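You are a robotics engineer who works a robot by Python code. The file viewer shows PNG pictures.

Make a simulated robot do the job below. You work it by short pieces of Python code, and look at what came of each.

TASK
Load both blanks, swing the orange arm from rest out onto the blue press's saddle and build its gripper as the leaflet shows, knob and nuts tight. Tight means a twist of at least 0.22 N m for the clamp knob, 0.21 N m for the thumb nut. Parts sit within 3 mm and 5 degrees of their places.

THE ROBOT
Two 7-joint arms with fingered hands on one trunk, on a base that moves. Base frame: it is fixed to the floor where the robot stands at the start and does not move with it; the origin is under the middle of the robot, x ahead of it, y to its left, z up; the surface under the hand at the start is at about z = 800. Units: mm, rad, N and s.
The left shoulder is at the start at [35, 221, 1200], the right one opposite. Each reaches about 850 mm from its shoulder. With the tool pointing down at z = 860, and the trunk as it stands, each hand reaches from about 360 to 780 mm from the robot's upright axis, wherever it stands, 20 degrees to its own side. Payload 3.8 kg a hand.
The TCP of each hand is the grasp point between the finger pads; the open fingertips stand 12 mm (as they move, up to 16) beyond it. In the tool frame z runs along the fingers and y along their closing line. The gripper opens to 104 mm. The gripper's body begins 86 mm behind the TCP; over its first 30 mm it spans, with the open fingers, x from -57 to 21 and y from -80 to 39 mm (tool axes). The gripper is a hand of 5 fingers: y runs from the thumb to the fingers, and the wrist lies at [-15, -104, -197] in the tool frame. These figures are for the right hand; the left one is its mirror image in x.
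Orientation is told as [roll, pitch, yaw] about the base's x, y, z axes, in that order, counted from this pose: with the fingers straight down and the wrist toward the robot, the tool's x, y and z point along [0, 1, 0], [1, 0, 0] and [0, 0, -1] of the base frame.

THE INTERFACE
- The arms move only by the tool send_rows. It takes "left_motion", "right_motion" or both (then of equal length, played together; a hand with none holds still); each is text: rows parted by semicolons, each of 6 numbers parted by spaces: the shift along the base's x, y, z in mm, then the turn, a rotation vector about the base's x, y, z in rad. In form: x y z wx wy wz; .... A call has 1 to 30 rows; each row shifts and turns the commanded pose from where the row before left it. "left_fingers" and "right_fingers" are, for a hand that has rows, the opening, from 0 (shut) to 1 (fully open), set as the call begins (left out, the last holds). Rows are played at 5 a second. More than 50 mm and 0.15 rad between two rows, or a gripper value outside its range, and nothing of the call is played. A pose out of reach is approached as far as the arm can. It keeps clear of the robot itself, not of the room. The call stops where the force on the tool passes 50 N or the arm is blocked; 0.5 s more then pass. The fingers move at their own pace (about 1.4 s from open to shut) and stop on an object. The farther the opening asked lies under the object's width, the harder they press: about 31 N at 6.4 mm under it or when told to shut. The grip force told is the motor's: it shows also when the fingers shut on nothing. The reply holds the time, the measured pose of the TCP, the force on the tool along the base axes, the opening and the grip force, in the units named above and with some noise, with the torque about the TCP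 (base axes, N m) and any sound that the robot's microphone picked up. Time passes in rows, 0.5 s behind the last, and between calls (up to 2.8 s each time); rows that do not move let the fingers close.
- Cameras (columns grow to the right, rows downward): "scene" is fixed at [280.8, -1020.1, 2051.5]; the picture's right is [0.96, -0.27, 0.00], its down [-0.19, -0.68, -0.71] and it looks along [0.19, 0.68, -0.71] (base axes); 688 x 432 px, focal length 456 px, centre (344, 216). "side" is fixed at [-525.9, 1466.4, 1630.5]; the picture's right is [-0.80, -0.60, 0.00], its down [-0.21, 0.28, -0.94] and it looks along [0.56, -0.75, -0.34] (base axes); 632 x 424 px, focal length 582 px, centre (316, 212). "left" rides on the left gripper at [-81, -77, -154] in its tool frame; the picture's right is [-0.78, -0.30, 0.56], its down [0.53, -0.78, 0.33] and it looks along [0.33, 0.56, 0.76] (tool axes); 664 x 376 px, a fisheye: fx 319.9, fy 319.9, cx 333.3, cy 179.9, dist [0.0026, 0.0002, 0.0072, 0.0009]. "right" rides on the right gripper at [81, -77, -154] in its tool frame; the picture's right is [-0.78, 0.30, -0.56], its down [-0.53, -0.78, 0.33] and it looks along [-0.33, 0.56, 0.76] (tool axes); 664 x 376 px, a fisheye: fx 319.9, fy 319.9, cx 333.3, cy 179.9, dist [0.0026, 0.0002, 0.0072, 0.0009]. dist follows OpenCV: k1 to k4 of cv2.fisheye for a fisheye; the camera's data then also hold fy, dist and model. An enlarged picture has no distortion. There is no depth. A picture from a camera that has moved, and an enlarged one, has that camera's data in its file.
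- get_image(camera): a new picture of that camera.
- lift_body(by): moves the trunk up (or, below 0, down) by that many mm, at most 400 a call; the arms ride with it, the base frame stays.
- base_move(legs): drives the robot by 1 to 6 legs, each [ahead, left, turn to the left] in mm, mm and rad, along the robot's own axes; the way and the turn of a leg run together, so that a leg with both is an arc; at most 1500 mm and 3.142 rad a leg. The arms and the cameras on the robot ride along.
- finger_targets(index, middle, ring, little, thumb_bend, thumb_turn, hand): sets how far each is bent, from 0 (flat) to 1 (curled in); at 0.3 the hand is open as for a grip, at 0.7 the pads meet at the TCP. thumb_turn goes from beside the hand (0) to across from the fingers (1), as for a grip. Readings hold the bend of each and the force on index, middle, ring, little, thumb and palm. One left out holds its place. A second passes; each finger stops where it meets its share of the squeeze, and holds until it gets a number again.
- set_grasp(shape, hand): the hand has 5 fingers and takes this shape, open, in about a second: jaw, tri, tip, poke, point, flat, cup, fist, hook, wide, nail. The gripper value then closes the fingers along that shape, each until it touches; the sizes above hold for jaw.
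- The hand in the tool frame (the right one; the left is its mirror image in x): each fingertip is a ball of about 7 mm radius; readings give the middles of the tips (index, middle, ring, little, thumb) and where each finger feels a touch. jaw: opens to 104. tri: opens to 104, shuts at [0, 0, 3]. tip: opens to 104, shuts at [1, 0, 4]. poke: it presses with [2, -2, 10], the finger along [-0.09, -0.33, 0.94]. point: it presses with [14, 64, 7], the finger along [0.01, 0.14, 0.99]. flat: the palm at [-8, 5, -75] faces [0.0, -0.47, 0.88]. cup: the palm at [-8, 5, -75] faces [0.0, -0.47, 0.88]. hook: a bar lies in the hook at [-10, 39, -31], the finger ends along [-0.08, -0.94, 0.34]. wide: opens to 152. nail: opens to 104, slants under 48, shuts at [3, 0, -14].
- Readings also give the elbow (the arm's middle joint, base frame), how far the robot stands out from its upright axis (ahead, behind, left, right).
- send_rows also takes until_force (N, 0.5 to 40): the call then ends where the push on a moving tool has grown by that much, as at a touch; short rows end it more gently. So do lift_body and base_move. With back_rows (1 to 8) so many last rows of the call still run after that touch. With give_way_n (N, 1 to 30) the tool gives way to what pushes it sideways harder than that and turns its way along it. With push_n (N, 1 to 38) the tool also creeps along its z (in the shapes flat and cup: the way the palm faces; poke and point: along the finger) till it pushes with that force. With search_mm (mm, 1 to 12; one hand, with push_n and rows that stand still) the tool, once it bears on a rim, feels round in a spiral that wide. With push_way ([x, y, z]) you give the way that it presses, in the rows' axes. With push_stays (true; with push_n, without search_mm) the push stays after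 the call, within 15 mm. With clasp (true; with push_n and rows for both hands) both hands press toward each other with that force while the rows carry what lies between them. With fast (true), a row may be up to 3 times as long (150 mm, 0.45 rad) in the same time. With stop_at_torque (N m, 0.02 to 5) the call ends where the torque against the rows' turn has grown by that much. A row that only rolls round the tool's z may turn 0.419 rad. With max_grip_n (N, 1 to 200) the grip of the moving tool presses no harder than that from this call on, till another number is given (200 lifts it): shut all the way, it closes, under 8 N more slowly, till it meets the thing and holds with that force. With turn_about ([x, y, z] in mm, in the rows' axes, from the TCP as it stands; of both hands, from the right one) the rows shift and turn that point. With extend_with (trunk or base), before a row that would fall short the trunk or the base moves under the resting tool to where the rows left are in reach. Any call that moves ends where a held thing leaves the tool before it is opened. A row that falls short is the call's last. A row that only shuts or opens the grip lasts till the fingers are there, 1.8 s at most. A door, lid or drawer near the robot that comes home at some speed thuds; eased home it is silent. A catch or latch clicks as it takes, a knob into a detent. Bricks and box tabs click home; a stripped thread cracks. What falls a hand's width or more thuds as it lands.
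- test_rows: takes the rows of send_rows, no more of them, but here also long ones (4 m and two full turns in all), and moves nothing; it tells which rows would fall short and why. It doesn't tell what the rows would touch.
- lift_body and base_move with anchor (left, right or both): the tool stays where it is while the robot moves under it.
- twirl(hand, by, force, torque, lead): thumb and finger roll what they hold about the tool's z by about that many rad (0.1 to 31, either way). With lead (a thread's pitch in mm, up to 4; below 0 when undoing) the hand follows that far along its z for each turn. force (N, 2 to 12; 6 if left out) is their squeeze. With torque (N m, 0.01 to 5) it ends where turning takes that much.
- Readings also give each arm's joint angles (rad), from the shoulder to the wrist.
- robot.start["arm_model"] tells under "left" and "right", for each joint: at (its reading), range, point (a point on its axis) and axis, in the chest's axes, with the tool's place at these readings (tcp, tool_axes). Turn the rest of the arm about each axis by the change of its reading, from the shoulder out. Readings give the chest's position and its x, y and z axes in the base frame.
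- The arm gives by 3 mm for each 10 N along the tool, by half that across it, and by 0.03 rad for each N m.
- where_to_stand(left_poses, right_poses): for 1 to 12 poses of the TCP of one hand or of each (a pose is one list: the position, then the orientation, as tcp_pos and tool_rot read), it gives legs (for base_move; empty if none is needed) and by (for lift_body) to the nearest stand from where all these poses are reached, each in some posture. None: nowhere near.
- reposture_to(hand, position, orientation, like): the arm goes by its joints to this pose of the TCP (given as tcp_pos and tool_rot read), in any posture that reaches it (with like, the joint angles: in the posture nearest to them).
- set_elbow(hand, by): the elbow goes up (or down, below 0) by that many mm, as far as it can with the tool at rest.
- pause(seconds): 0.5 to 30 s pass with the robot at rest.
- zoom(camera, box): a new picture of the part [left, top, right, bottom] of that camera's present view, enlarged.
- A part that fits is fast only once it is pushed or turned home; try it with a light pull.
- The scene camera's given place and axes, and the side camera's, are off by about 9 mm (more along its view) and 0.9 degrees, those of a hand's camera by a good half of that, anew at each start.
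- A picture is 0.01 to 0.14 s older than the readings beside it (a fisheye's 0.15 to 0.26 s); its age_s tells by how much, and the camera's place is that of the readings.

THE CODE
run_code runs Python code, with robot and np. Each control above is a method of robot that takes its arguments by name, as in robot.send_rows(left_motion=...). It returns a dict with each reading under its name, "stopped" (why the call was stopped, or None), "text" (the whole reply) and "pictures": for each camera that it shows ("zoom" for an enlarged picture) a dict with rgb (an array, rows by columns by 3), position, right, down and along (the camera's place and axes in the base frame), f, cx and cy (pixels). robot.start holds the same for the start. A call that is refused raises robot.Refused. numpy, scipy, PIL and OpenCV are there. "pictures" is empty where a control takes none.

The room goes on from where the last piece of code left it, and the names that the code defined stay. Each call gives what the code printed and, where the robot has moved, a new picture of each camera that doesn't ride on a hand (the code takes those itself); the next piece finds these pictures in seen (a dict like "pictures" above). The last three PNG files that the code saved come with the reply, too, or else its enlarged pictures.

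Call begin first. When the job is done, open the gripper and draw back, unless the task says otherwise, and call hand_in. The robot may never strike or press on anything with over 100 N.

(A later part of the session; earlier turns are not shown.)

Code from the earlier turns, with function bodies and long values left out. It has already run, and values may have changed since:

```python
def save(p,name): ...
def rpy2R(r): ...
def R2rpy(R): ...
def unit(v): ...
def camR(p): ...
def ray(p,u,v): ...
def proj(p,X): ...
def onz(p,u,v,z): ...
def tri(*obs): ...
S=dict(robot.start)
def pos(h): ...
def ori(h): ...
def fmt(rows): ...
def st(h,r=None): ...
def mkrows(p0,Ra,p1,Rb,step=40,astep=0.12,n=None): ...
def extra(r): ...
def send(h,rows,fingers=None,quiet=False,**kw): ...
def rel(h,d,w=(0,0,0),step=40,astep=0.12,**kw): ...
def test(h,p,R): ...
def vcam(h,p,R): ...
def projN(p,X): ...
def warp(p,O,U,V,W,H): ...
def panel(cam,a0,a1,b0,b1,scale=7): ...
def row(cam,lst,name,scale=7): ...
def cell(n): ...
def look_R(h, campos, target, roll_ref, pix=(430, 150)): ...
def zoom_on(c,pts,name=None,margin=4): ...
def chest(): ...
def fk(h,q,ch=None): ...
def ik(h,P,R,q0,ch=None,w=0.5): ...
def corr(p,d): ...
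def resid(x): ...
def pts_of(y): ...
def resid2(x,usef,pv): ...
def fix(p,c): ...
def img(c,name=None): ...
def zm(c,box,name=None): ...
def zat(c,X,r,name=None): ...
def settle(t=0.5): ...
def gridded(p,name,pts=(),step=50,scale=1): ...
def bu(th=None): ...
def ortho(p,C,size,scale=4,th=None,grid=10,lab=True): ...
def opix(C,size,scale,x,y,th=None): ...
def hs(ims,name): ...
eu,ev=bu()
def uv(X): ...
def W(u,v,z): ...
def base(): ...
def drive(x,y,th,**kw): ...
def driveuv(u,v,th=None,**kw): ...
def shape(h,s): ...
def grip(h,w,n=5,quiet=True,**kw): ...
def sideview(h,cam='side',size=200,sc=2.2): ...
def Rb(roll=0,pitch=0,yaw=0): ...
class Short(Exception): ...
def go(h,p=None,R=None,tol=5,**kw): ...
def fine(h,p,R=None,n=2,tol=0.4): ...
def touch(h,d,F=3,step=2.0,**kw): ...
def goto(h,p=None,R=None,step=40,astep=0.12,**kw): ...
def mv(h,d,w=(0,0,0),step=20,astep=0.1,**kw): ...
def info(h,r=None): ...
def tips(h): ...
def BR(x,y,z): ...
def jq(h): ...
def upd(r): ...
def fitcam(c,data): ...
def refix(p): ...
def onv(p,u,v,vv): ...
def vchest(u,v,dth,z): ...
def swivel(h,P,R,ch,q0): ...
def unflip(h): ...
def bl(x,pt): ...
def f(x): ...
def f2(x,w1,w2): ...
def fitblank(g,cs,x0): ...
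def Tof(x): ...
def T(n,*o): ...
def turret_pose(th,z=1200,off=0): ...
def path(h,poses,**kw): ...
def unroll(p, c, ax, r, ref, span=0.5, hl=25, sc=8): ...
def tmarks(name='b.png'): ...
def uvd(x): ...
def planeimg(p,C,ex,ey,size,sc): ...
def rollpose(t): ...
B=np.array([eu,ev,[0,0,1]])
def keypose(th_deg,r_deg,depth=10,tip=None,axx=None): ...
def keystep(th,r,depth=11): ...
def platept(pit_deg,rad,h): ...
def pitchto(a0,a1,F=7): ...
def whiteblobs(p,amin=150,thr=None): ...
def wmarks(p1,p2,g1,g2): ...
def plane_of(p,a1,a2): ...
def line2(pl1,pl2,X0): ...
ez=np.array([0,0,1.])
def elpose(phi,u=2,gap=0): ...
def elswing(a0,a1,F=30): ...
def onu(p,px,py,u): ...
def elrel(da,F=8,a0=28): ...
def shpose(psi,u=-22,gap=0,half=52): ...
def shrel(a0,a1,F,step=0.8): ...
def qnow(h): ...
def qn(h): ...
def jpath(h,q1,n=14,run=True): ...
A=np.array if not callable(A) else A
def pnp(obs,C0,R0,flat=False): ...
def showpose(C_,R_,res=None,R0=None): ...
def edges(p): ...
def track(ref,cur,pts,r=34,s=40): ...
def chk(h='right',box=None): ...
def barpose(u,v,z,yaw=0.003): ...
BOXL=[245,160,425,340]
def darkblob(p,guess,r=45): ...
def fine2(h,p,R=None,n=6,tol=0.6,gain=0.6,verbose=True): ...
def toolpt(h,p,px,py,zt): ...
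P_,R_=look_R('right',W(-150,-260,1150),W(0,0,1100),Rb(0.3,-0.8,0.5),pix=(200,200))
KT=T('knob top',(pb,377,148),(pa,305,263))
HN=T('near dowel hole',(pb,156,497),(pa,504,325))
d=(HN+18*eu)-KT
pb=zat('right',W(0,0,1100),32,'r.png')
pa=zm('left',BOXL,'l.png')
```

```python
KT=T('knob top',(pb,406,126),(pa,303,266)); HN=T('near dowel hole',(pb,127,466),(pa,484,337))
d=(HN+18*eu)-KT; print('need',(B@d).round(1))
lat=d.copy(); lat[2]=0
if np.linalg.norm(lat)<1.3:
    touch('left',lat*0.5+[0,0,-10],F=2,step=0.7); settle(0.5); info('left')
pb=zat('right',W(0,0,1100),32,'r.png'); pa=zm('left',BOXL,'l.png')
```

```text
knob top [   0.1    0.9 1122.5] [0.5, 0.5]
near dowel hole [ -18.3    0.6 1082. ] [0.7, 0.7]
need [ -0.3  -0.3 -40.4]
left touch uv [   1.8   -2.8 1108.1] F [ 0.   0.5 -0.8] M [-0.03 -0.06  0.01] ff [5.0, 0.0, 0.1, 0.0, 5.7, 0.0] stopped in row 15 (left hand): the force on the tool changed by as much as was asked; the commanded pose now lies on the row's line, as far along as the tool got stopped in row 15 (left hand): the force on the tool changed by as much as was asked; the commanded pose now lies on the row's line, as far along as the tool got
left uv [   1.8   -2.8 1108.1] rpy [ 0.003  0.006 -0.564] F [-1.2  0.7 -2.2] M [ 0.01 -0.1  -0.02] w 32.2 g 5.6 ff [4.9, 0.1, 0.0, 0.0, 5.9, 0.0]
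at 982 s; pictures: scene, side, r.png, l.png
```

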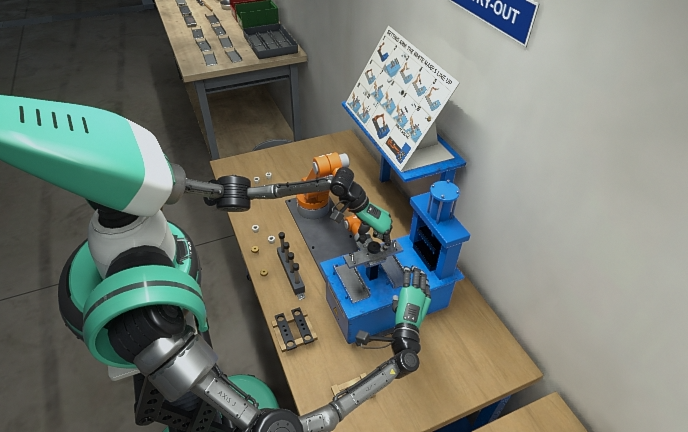

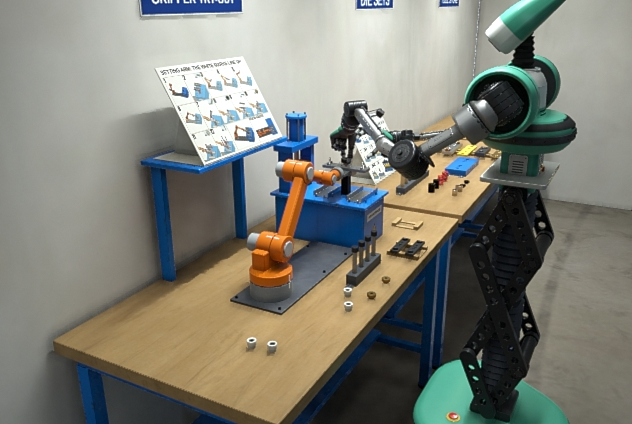

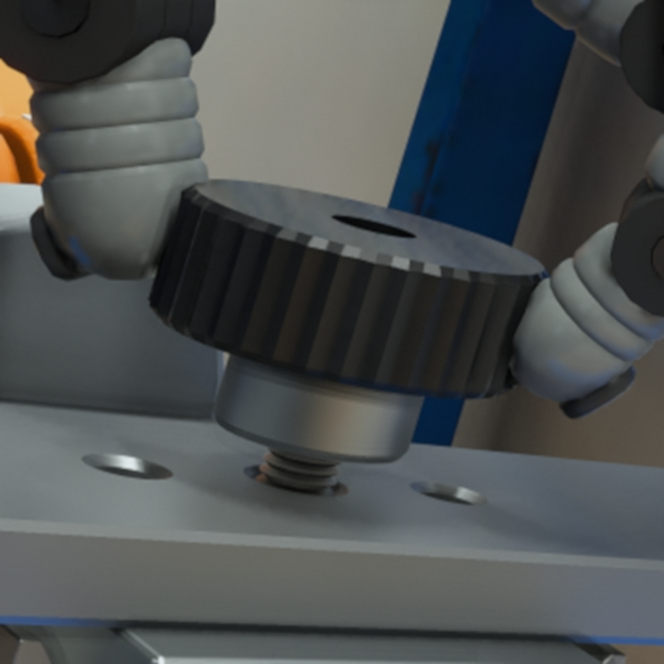

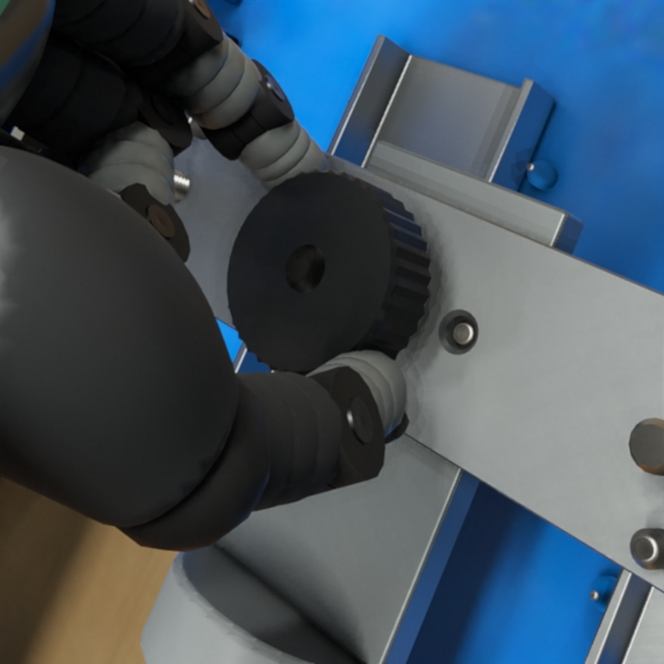

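```python
touch('left',[0,0,-6],F=2.5,step=0.6); settle(0.7); info('left'); tips('left')
pb=zat('right',W(0,0,1100),32,'r.png')
```

```text
left touch uv [   3.    -2.5 1107. ] F [0.5 0.5 0.9] M [ 0.01 -0.01 -0.01] ff [5.4, 0.0, 0.0, 0.0, 5.8, 0.0] stopped in row 5 (left hand): the force on the tool changed by as much as was asked; the commanded pose now lies on the row's line, as far along as the tool got stopped in row 5 (left hand): the force on the tool changed by as much as was asked; the commanded pose now lies on the row's line, as far along as the tool got
left uv [   2.6   -2.7 1106.9] rpy [ 0.003  0.006 -0.562] F [1.3 1.6 1.3] M [ 0.01 -0.04  0.02] w 32.3 g 5.6 ff [5.9, 0.1, 0.1, 0.1, 5.2, 0.0] 
  tips [[0.3, 21.4, 3.6], [8.4, -2.4, -58.8], [25.6, -4.3, -66.0], [37.0, -6.5, -71.3], [1.4, -25.7, 3.6]] touch [[0.0, 16.2, 4.0], None, None, None, [0.6, -20.4, 2.8]]
at 984 s; pictures: scene, side, r.png
```

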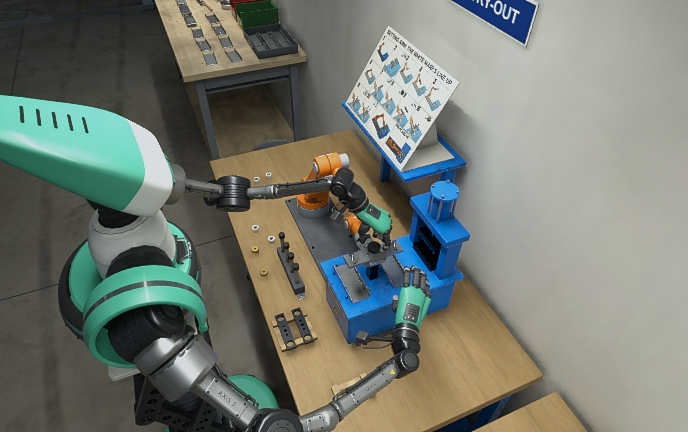

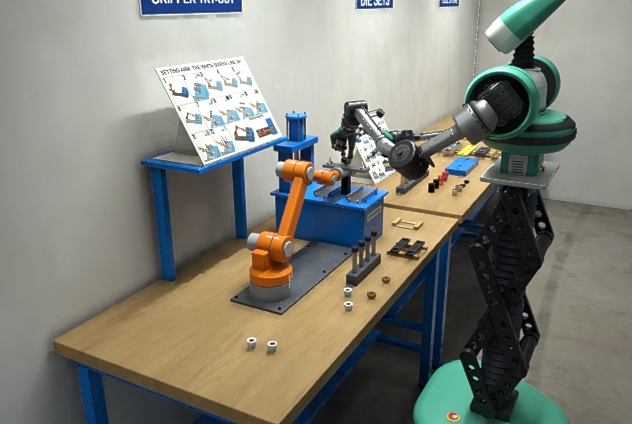

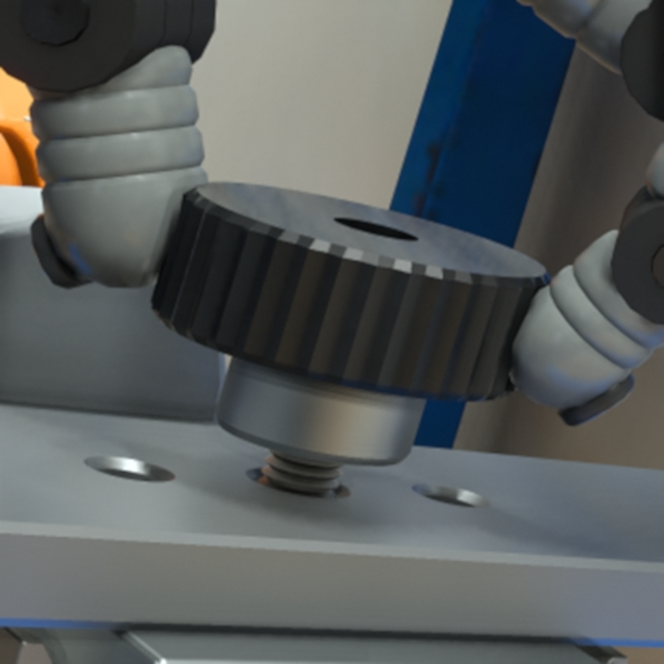

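```python
pb0=pb
r=upd(robot.twirl(hand='left',by=6.3,force=5,torque=0.15,lead=1.25)); print(r['text'][:1500])
info('left'); settle(0.5)
pb=zat('right',W(0,0,1100),32); hs([pb0['rgb'],pb['rgb']],'a.png'); pa=zm('left',BOXL,'l.png')
```

```text
time: 1008.5
left_tcp_pos: [606.5, -217.2, 1105.0]
left_tool_rot: [0.004, 0.006, -0.564]
left_force: [0.1, 0.6, -1.1]
left_moment: [0.01, 0.0, 0.0]
left_width: 42.0
left_grasp_force: 0.0
left_shape: tip
left_bend: [0.55, 0.96, 0.98, 0.99, 0.52, 1.0]
left_finger forces: [0.1, 0.0, 0.0, 0.0, 0.0, 0.0]
left_fingertips: [[-0.9, 25.8, 4.4], [8.8, -2.1, -50.4], [25.1, -5.0, -59.8], [37.6, -7.4, -65.1], [3.1, -29.7, 1.9]]
left_joint angles: [0.85, 0.229, -0.684, 1.414, 0.709, -1.321, -0.03]
left_elbow: [251.6, -8.7, 1199.6]
right_tcp_pos: [630.1, -366.5, 1118.2]
right_tool_rot: [0.543, -0.984, 0.689]
right_force: [-0.7, -0.5, -0.5]
right_moment: [-0.06, 0.03, -0.02]
right_width: 68.2
right_grasp_force: 0.1
right_shape: jaw
right_bend: [0.44, 0.43, 0.43, 0.43, 0.44, 0.99]
right_finger forces: [0.1, 0.0, 0.0, 0.1, 0.0, 0.0]
right_fingertips: [[5.6, 43.1, 4.7], [-11.5, 42.5, 4.1], [-25.7, 43.7, 0.0], [-43.1, 44.0, -13.1], [-0.2, -42.3, 3.0]]
right_joint angles: [0.606, 0.749, -0.787, 1.253, -0.232, 0.756, 1.449]
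right_elbow: [252.1, -687.0, 1198.7]
trunk travel left (down, up): [-444.0, 13.0]
robot x, y, heading: [44.5, -306.6, 0.133]
stands out: [635.0, 372.0, 345.0, 479.0]
chest position: [15.0, -310.6, 1373.4]
chest axes: [[0.991, 0.1341, -0.001], [-0.1341, 0.991, 0.0001], [0.001, 0.0, 1.0]]
fingers rolled: 6.283
strokes: 12
left uv [   1.2   -2.4 1105. ] rpy [ 0.004  0.006 -0.564] F [ 0.1  0.6 -1.1] M [0.01 0.   0.  ] w 42.0 g 0.0 ff [0.1, 0.0, 0.0, 0.0, 0.0, 0.0]
at 1009 s; pictures: scene, side, a.png, l.png
```

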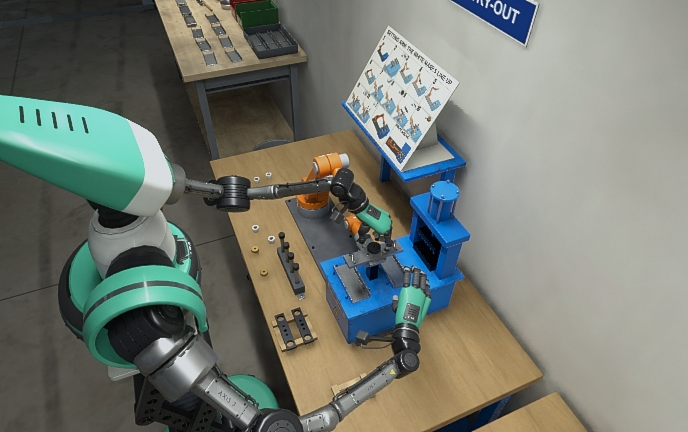

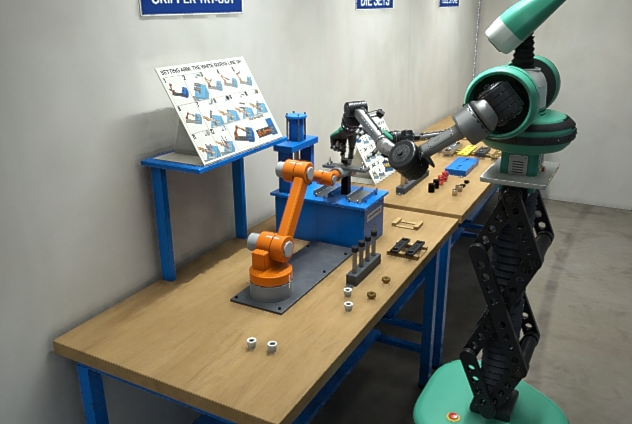

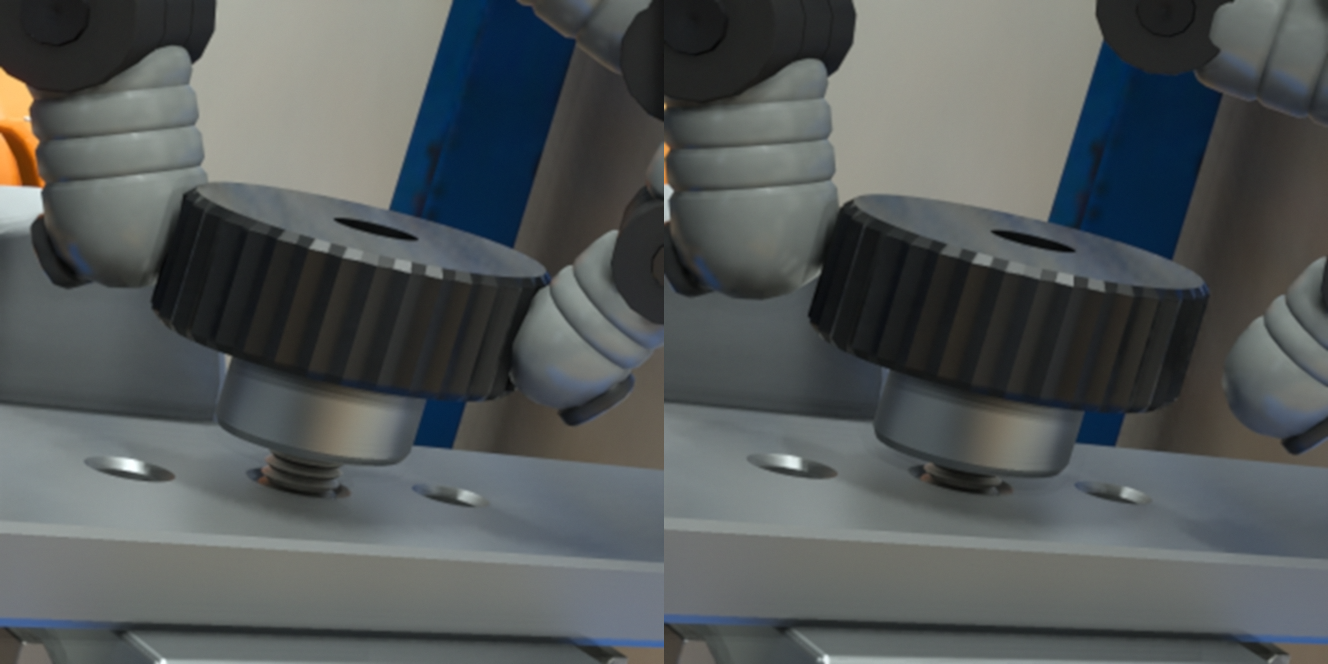

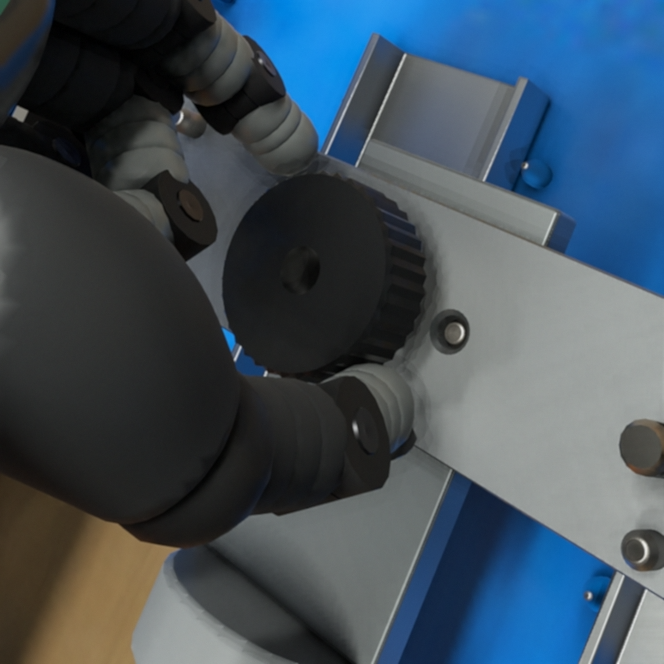

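```python
def tw(h,**kw):
    r=upd(robot.twirl(hand=h,**kw)); L=r['text'].split('\n'); i=[k for k,l in enumerate(L) if l.startswith('chest axes')][0]
    print('twirl:',' | '.join(L[i+1:]),'stopped:',r['stopped']); info(h); return r
r=tw('left',by=15,force=6,torque=0.14,lead=1.4); settle(0.5)
pb=zat('right',W(0,0,1100),32,'r.png')
```

```text
twirl: fingers rolled: 14.067 | strokes: 26 | stopped: the twist at the wrist rose to the torque asked for stopped: the twist at the wrist rose to the torque asked for
left uv [   0.4    0.  1103.7] rpy [-0.004  0.002 -1.158] F [-0.6  0.1  0.1] M [-0.01  0.01  0.01] w 40.1 g 0.0 ff [0.1, 0.0, 0.1, 0.0, 0.0, 0.1]
at 1076 s; pictures: scene, side, r.png
```

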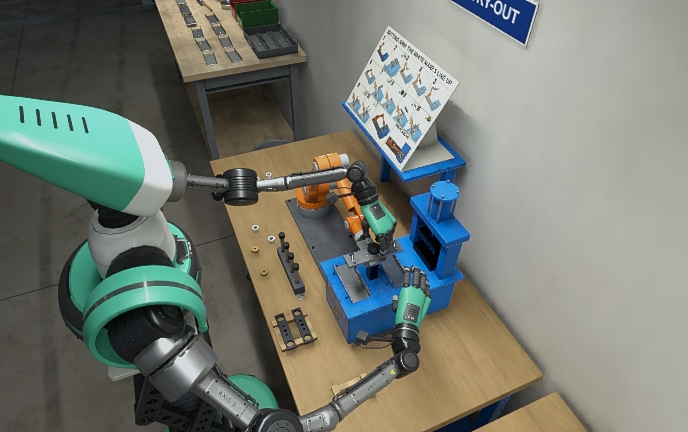

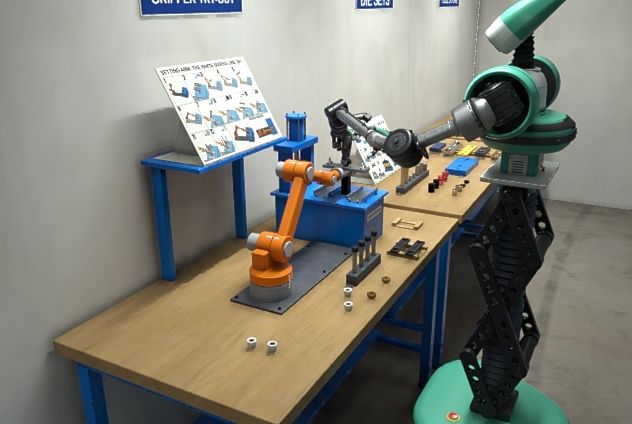

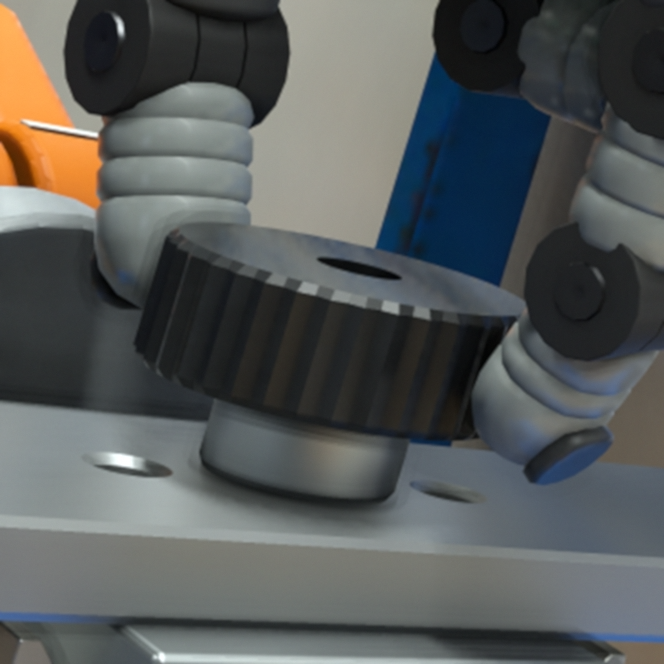

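```python
grip('left',56,n=4); mv('left',[0,0,25],step=8)
shape('left','tri'); grip('left',56,n=3); tips('left')
RK=Rb(0,0,-0.5); KC=W(-0.7,0.6,1102.5)
PT=KC-RK@A([2,-1.6,0])
go('left',PT+20*ez,RK,step=10); touch('left',[0,0,-20],F=3,step=3); fine2('left',PT,RK)
pb=zat('right',W(0,0,1100),40,'r.png'); pa=zm('left',BOXL,'l.png')
```

```text
left uv [   1.8   -2.3 1129.8] rpy [-0.004  0.002 -1.158] F [-0.21  0.43 -0.26] M [-0.01  0.    0.  ] w 53.9 g 0.0 ff [0.1, 0.0, 0.0, 0.0, 0.0, 0.0] 
  tips [[-8.1, 36.5, 4.0], [8.6, 35.1, 3.8], [24.5, -5.9, -55.1], [36.4, -7.9, -61.3], [0.3, -36.7, 2.8]] touch None
left uv [  -1.7    0.8 1122.8] err [-1.8  2.5  0.3] rpy [-0.001 -0.007 -0.358] F [ 0.4 -0.1  0.7] w 57.1  
left touch uv [  -0.2   -0.6 1100.5] F [ 0.1  0.1 -0.4] M [-0.03  0.01  0.02] ff [0.0, 0.0, 0.1, 0.1, 0.1, 0.0] None 
left fine2 5 uv [  -1.2   -2.3 1103.9] err [-1.  -0.4  1.4] [0.    0.003 0.001]
at 1090 s; pictures: scene, side, r.png, l.png
```

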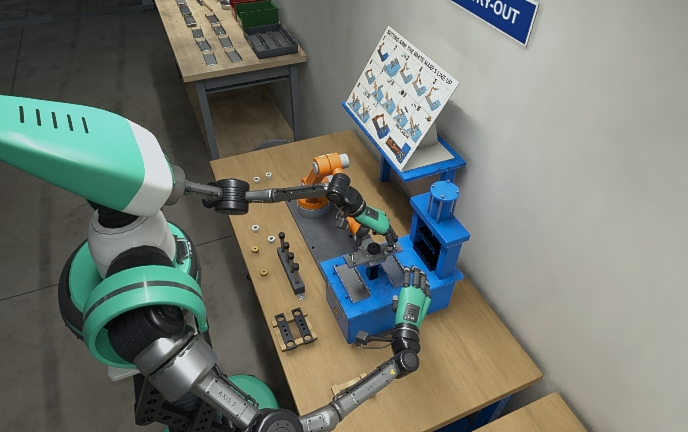

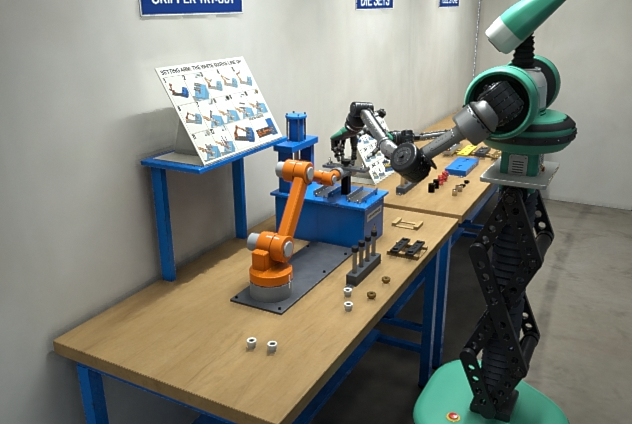

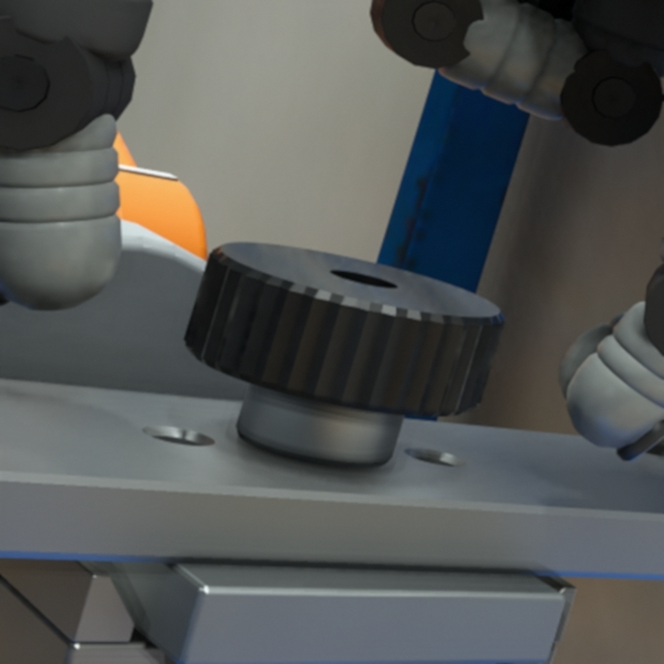

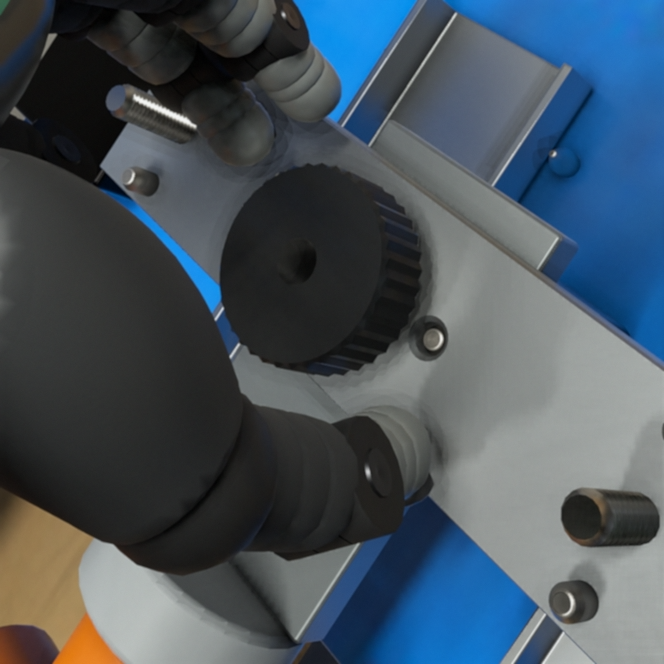

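```python
mv('left',ori('left')@A([2.2,0.5,1.8]),step=3)
grip('left',20,n=8,max_grip_n=22); info('left'); tips('left')
def avgw(h,n=3):
    Fs=[];Ms=[]
    for i in range(n):
        settle(0.5); Fs.append(A(S[h+'_force'])); Ms.append(A(S[h+'_moment']))
    return np.mean(Fs,0),np.mean(Ms,0)
def tighten(h,C,target=0.32,da=0.05,nmax=14):
    tot=0
    for i in range(nmax):
        off=A(C)-pos(h); off[2]=0
        r=send(h,[np.r_[0,0,0,0,0,-da/2]]*2,quiet=True,turn_about=[float(x) for x in off]); tot+=da
        F,M=avgw(h,2); off=A(C)-pos(h); off[2]=0
        tz=(M-np.cross(off/1000,F))[2]
        print(round(tot,2),'twist',round(tz,3),'F',F.round(1),'ff',S[h+'_finger forces'],'w',S[h+'_width'],extra(r)[:0],r['stopped'] or '', 'heard' in r['text'])
        if tz>target or np.linalg.norm(F)>15: break
    return tz
pb0=zat('right',W(0,0,1100),32)
tighten('left',W(-0.7,0.3,1100),target=0.31,nmax=8); tips('left')
pb=zat('right',W(0,0,1100),32); hs([pb0['rgb'],pb['rgb']],'a.png')
```

```text
left uv [   1.3    0.  1099.6] rpy [-0.001  0.003 -0.359] F [ 0.29 -0.1  -0.06] M [ 0.   -0.02 -0.03] w 57.1 g 0.1 ff [0.0, 0.0, 0.0, 0.1, 0.0, 0.0] 
left uv [   1.5    0.3 1099.4] rpy [-0.001  0.001 -0.359] F [1.1 0.8 0.5] M [ 0.   -0.02  0.02] w 26.1 g 22.1 ff [11.9, 9.2, 0.0, 0.0, 21.5, 0.1] 
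  tips [[-9.6, 20.7, 3.4], [9.9, 19.3, 4.1], [25.2, -5.4, -64.6], [37.1, -4.9, -70.3], [-0.2, -24.1, 3.1]] touch [[-8.6, 17.2, 4.4], [7.3, 16.1, 3.8], None, None, [-0.8, -18.9, 2.7]]
0.05 twist 0.041 F [0.1 2.5 0. ] ff [11.4, 9.0, 0.1, 0.0, 21.8, 0.0] w 26.0   False
0.1 twist 0.171 F [0.6 2.  0.3] ff [11.4, 11.6, 0.0, 0.0, 21.9, 0.0] w 25.8   False
0.15 twist 0.182 F [-0.1  2.  -0.8] ff [11.2, 11.1, 0.0, 0.0, 21.9, 0.1] w 25.9   False
0.2 twist 0.22 F [-1.   2.8  0.4] ff [10.9, 11.1, 0.0, 0.0, 21.6, 0.0] w 26.3   False
0.25 twist 0.227 F [-0.6  3.5 -0.2] ff [11.1, 10.7, 0.0, 0.1, 21.4, 0.0] w 26.3   False
0.3 twist 0.227 F [-0.7  3.   0.6] ff [10.9, 10.5, 0.0, 0.1, 21.7, 0.0] w 26.3   False
0.35 twist 0.265 F [-0.2  2.4  0.4] ff [11.0, 10.7, 0.0, 0.0, 21.5, 0.1] w 26.3   False
0.4 twist 0.282 F [-0.2  3.4 -0.2] ff [10.8, 10.8, 0.0, 0.1, 21.8, 0.1] w 26.4   False
  tips [[-9.6, 20.7, 3.4], [7.7, 18.8, 4.1], [25.3, -3.7, -66.1], [37.1, -4.9, -70.3], [-0.6, -24.0, 1.9]] touch [[-8.3, 17.2, 4.7], [6.6, 14.8, 4.8], None, None, [-1.3, -19.1, 3.3]]
at 1106 s; pictures: scene, side, a.png
```

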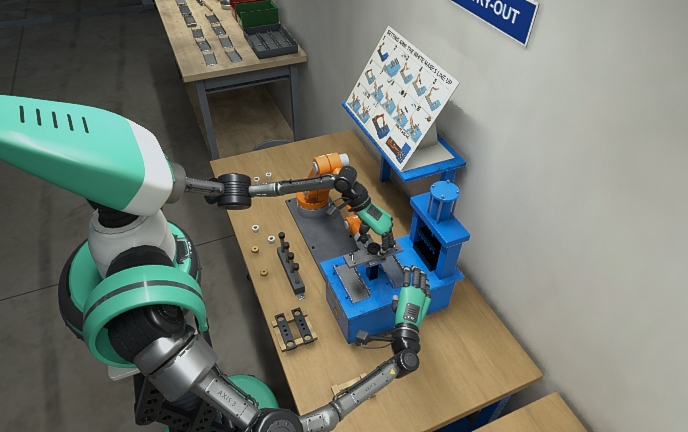

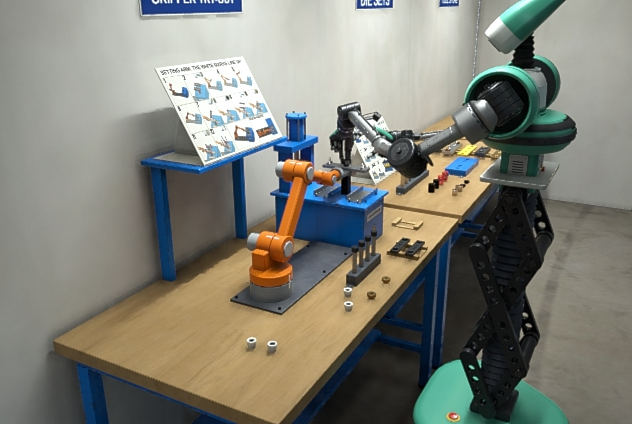

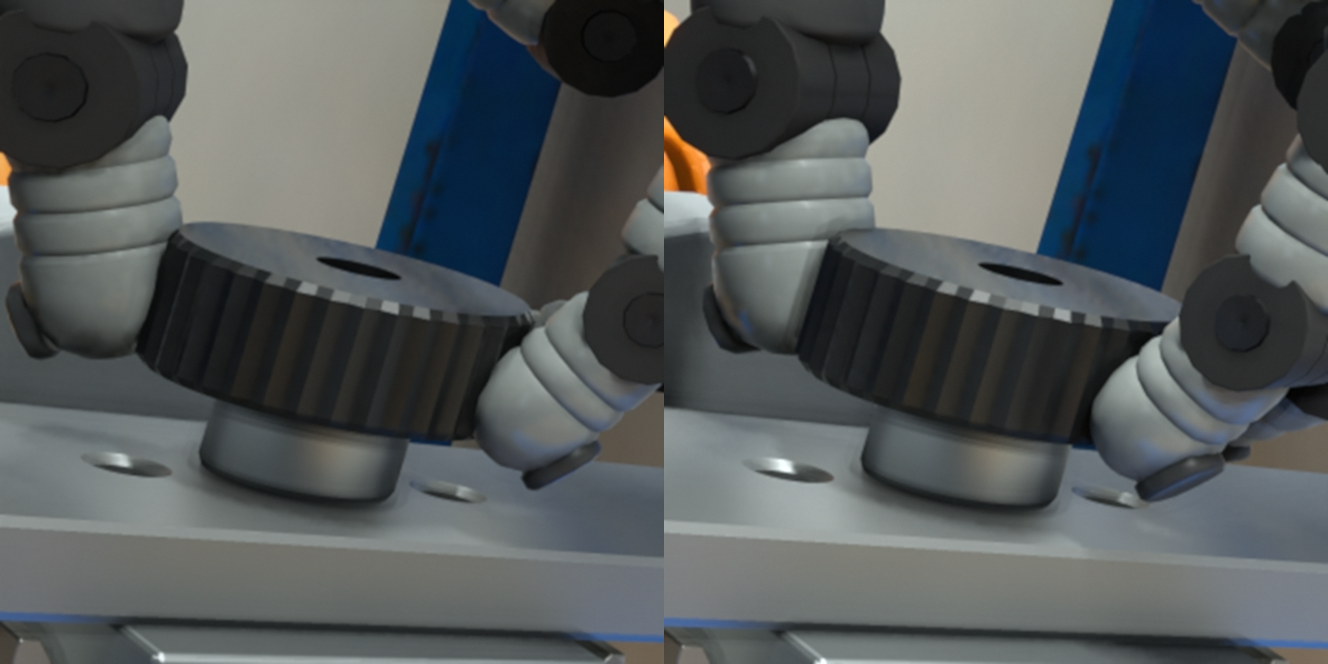

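```python
tighten('left',W(-0.7,0.3,1100),target=0.325,nmax=5); F,M=avgw('left',4); print(F,M); tips('left')
```

```text
0.05 twist 0.271 F [-1.   2.8 -0.2] ff [11.9, 11.4, 0.0, 0.0, 22.0, 0.0] w 26.8   False
0.1 twist 0.251 F [-1.2  2.8  0.2] ff [11.7, 11.2, 0.0, 0.1, 22.0, 0.1] w 26.8   False
0.15 twist 0.23 F [-0.5  2.2 -0.8] ff [9.9, 11.3, 0.0, 0.1, 21.6, 0.0] w 26.4   False
0.2 twist 0.255 F [-1.   2.6  0.1] ff [9.9, 10.7, 0.0, 0.0, 21.5, 0.0] w 26.4   False
0.25 twist 0.286 F [-0.4  3.   0.4] ff [9.4, 10.5, 0.1, 0.0, 21.5, 0.1] w 26.7   False
[-1.425  2.725  0.   ] [-0.003  0.013  0.265]
  tips [[-9.3, 19.1, 4.1], [9.4, 18.9, 4.0], [25.3, -3.7, -66.1], [37.1, -4.9, -70.3], [-1.2, -24.1, 2.3]] touch [[-6.7, 16.8, 4.0], [7.6, 15.3, 4.0], None, None, [-0.8, -19.5, 3.7]]
at 1117 s; pictures: scene, side
```

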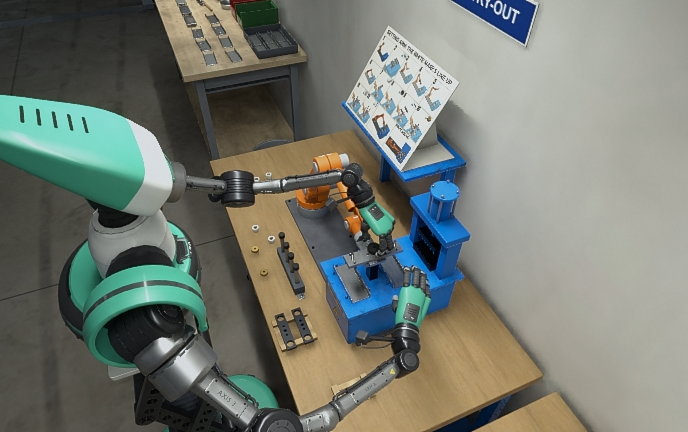

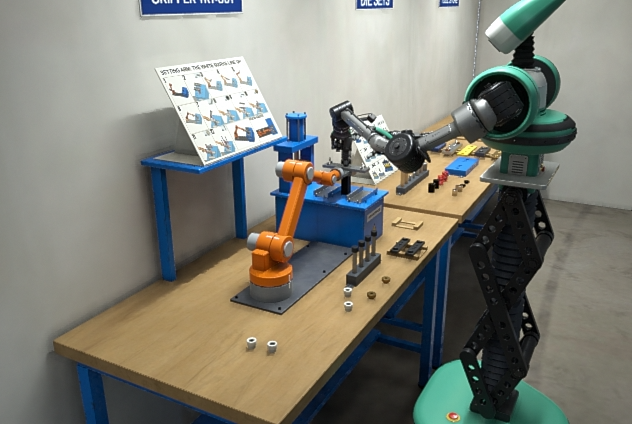

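```python
print('heard' in S.get('text','') )
pb0=zat('right',W(-5,-8,1099),18)
tighten('left',W(-0.7,0.3,1100),target=0.325,nmax=1,da=0.07)
pb=zat('right',W(-5,-8,1099),18); hs([pb0['rgb'],pb['rgb']],'a.png')
```

```text
False
0.07 twist 0.279 F [-1.8  3.4  0.2] ff [9.2, 11.3, 0.0, 0.1, 21.7, 0.0] w 26.6   False
at 1118 s; pictures: scene, side, a.png
```

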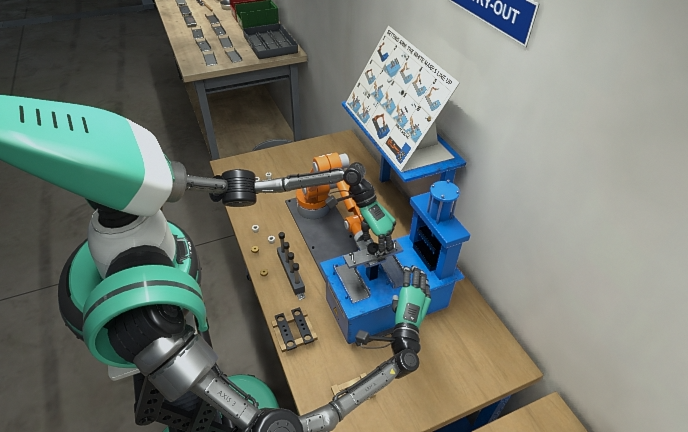

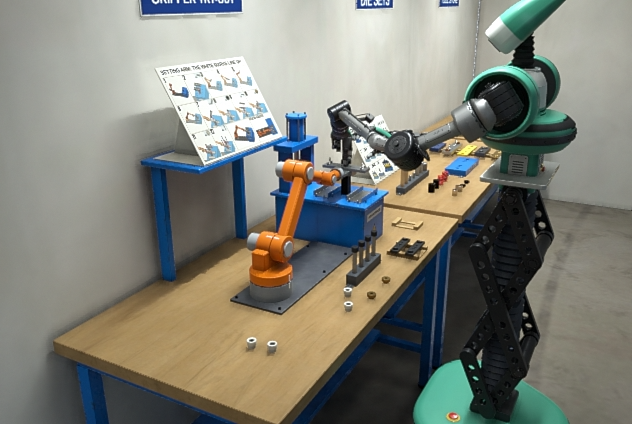

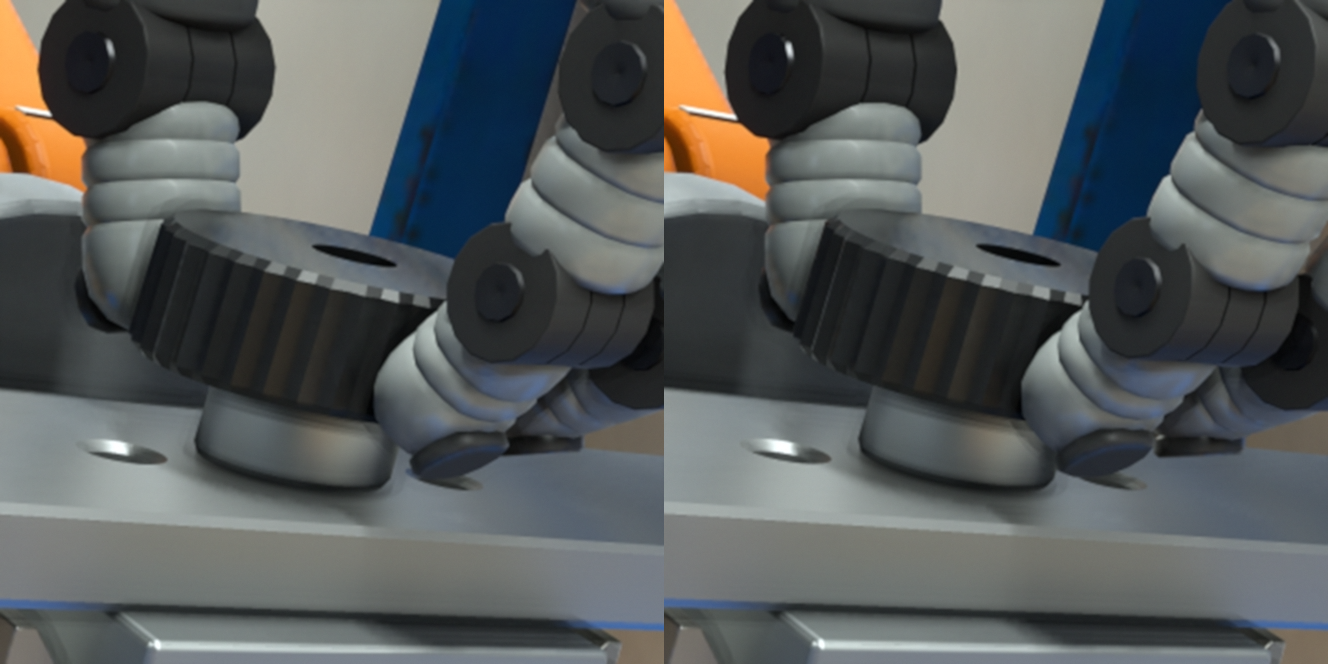

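```python
_upd0=upd
def upd(r):
    for l in r.get('text','').split('\n'):
        if l.startswith('heard'): print('   !! SOUND',l,'at',r.get('time'))
    return _upd0(r)
def tighten(h,C,target=0.32,da=0.05,nmax=14,na=3):
    tot=0
    for i in range(nmax):
        off=A(C)-pos(h); off[2]=0; k=max(2,int(da/0.03))
        r=send(h,[np.r_[0,0,0,0,0,-da/k]]*k,quiet=True,turn_about=[float(x) for x in off]); tot+=da
        m0=S[h+'_moment'][2]
        F,M=avgw(h,na); off=A(C)-pos(h); off[2]=0
        tz=(M-np.cross(off/1000,F))[2]
        print(round(tot,2),'first',m0,'twist',round(tz,3),'F',F.round(1),'ff',S[h+'_finger forces'],'w',S[h+'_width'],'yaw',S[h+'_tool_rot'][2],r['stopped'] or '')
        if tz>target or np.linalg.norm(F)>15: break
    return tz
tighten('left',W(-0.7,0.3,1100),target=0.315,nmax=3,da=0.11,na=4); jq('left')
```

```text
0.11 first 0.31 twist 0.315 F [-1.2  3.2 -0. ] ff [9.4, 11.3, 0.0, 0.1, 21.7, 0.1] w 26.6 yaw -1.179 
   left q [0.977, 0.18, -0.658, 1.091, 1.121, -1.393, -0.801] elbow uv [-303.  241. 1230.] chest [-597.  -12. 1374.]
at 1121 s; pictures: scene, side
```

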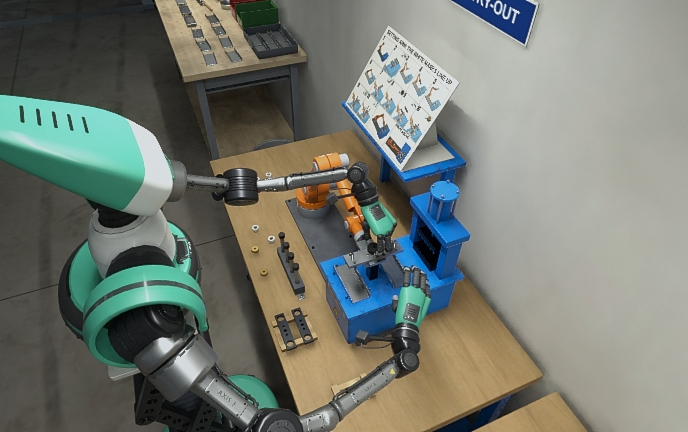

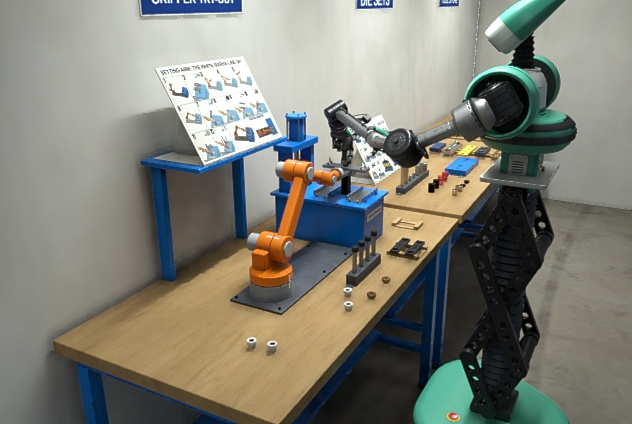

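```python
tighten('left',W(-0.7,0.3,1100),target=0.34,nmax=1,da=0.11,na=4)
grip('left',56,n=5); info('left'); mv('left',[0,0,45],step=10)
go('left',W(-110,190,1150),Rb(0,-0.3,-0.5),step=20); settle(0.5)
pb=zat('right',W(0,0,1085),100,'r.png'); pa=zat('left',W(0,0,1085),100,'l.png')
```

```text
0.11 first 0.33 twist 0.381 F [-0.7  4.  -0.2] ff [10.9, 12.3, 0.1, 0.1, 22.8, 0.0] w 26.1 yaw -1.283 
left uv [   0.5   -1.1 1100.2] rpy [ 0.001 -0.005 -1.283] F [-0.2 -0.1  0.5] M [ 0.04 -0.01 -0.03] w 55.0 g 0.1 ff [0.0, 0.0, 0.1, 0.0, 0.1, 0.1] 
left uv [   1.5   -1.8 1145.9] rpy [ 0.001 -0.002 -1.297] F [ 0.12 -0.22 -0.11] M [-0.02 -0.01  0.02] w 55.0 g 0.0 ff [0.1, 0.0, 0.1, 0.1, 0.0, 0.0] 
left uv [-109.3  190.6 1150. ] err [0.6 0.7 0. ] rpy [-0.001 -0.297 -0.36 ] F [ 0.4 -0.7  0.4] w 55.0
at 1132 s; pictures: scene, side, r.png, l.png
```

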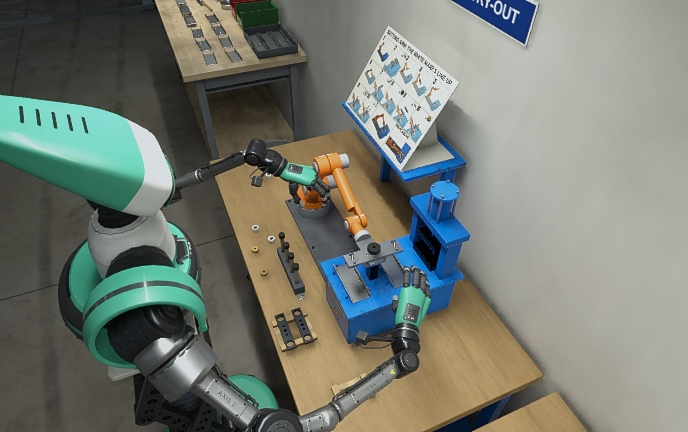

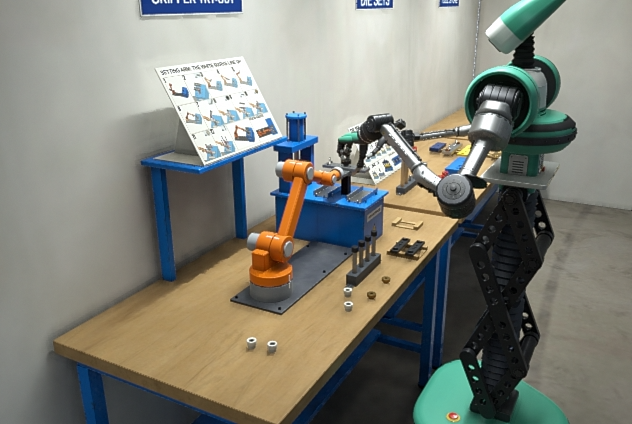

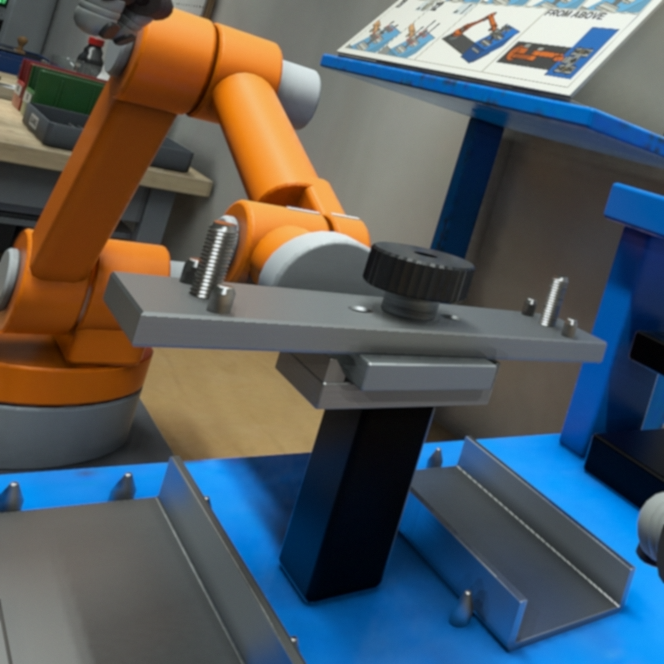

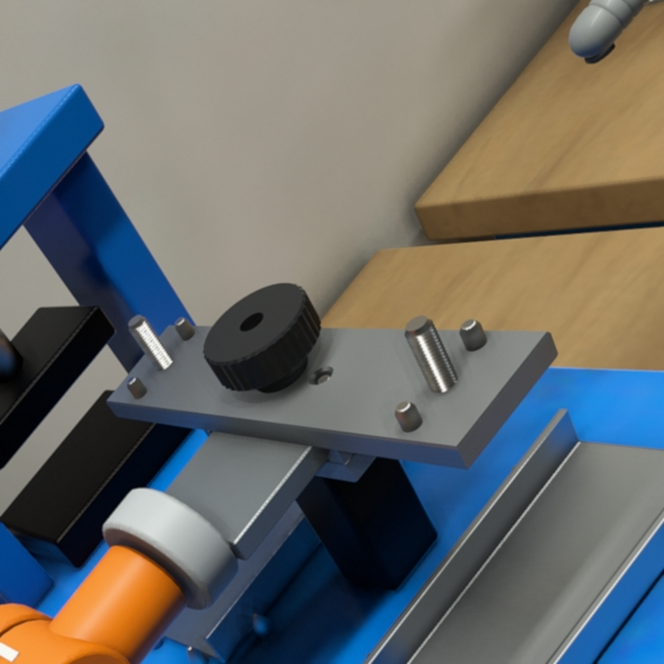

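```python
go('right',W(-140,-200,1130),Rb(0,-0.8,0.2),step=25); jq('right')
go('right',W(-190,-170,1060),Rb(0,-0.2,0.0),step=25); jq('right')
```

```text
right uv [-137.9 -201.6 1131.2] err [ 2.3 -1.3  1.2] rpy [-0.003 -0.8    0.339] F [-0.4  0.4  0.2] w 68.2  
   right q [-0.422, 0.812, -0.145, 2.41, -0.419, -0.52, 1.061] elbow uv [-614. -442. 1174.] chest [-597.  -13. 1372.]
right uv [-192.7 -169.1 1059.9] err [-2.8  0.5 -0.1] rpy [-0.003 -0.2    0.139] F [-0.4 -0.6 -0.3] w 68.2  
   right q [-0.063, 0.717, -0.478, 2.44, -0.003, -1.349, 0.833] elbow uv [-549. -413. 1145.] chest [-598.  -12. 1373.]
at 1136 s; pictures: scene, side
```

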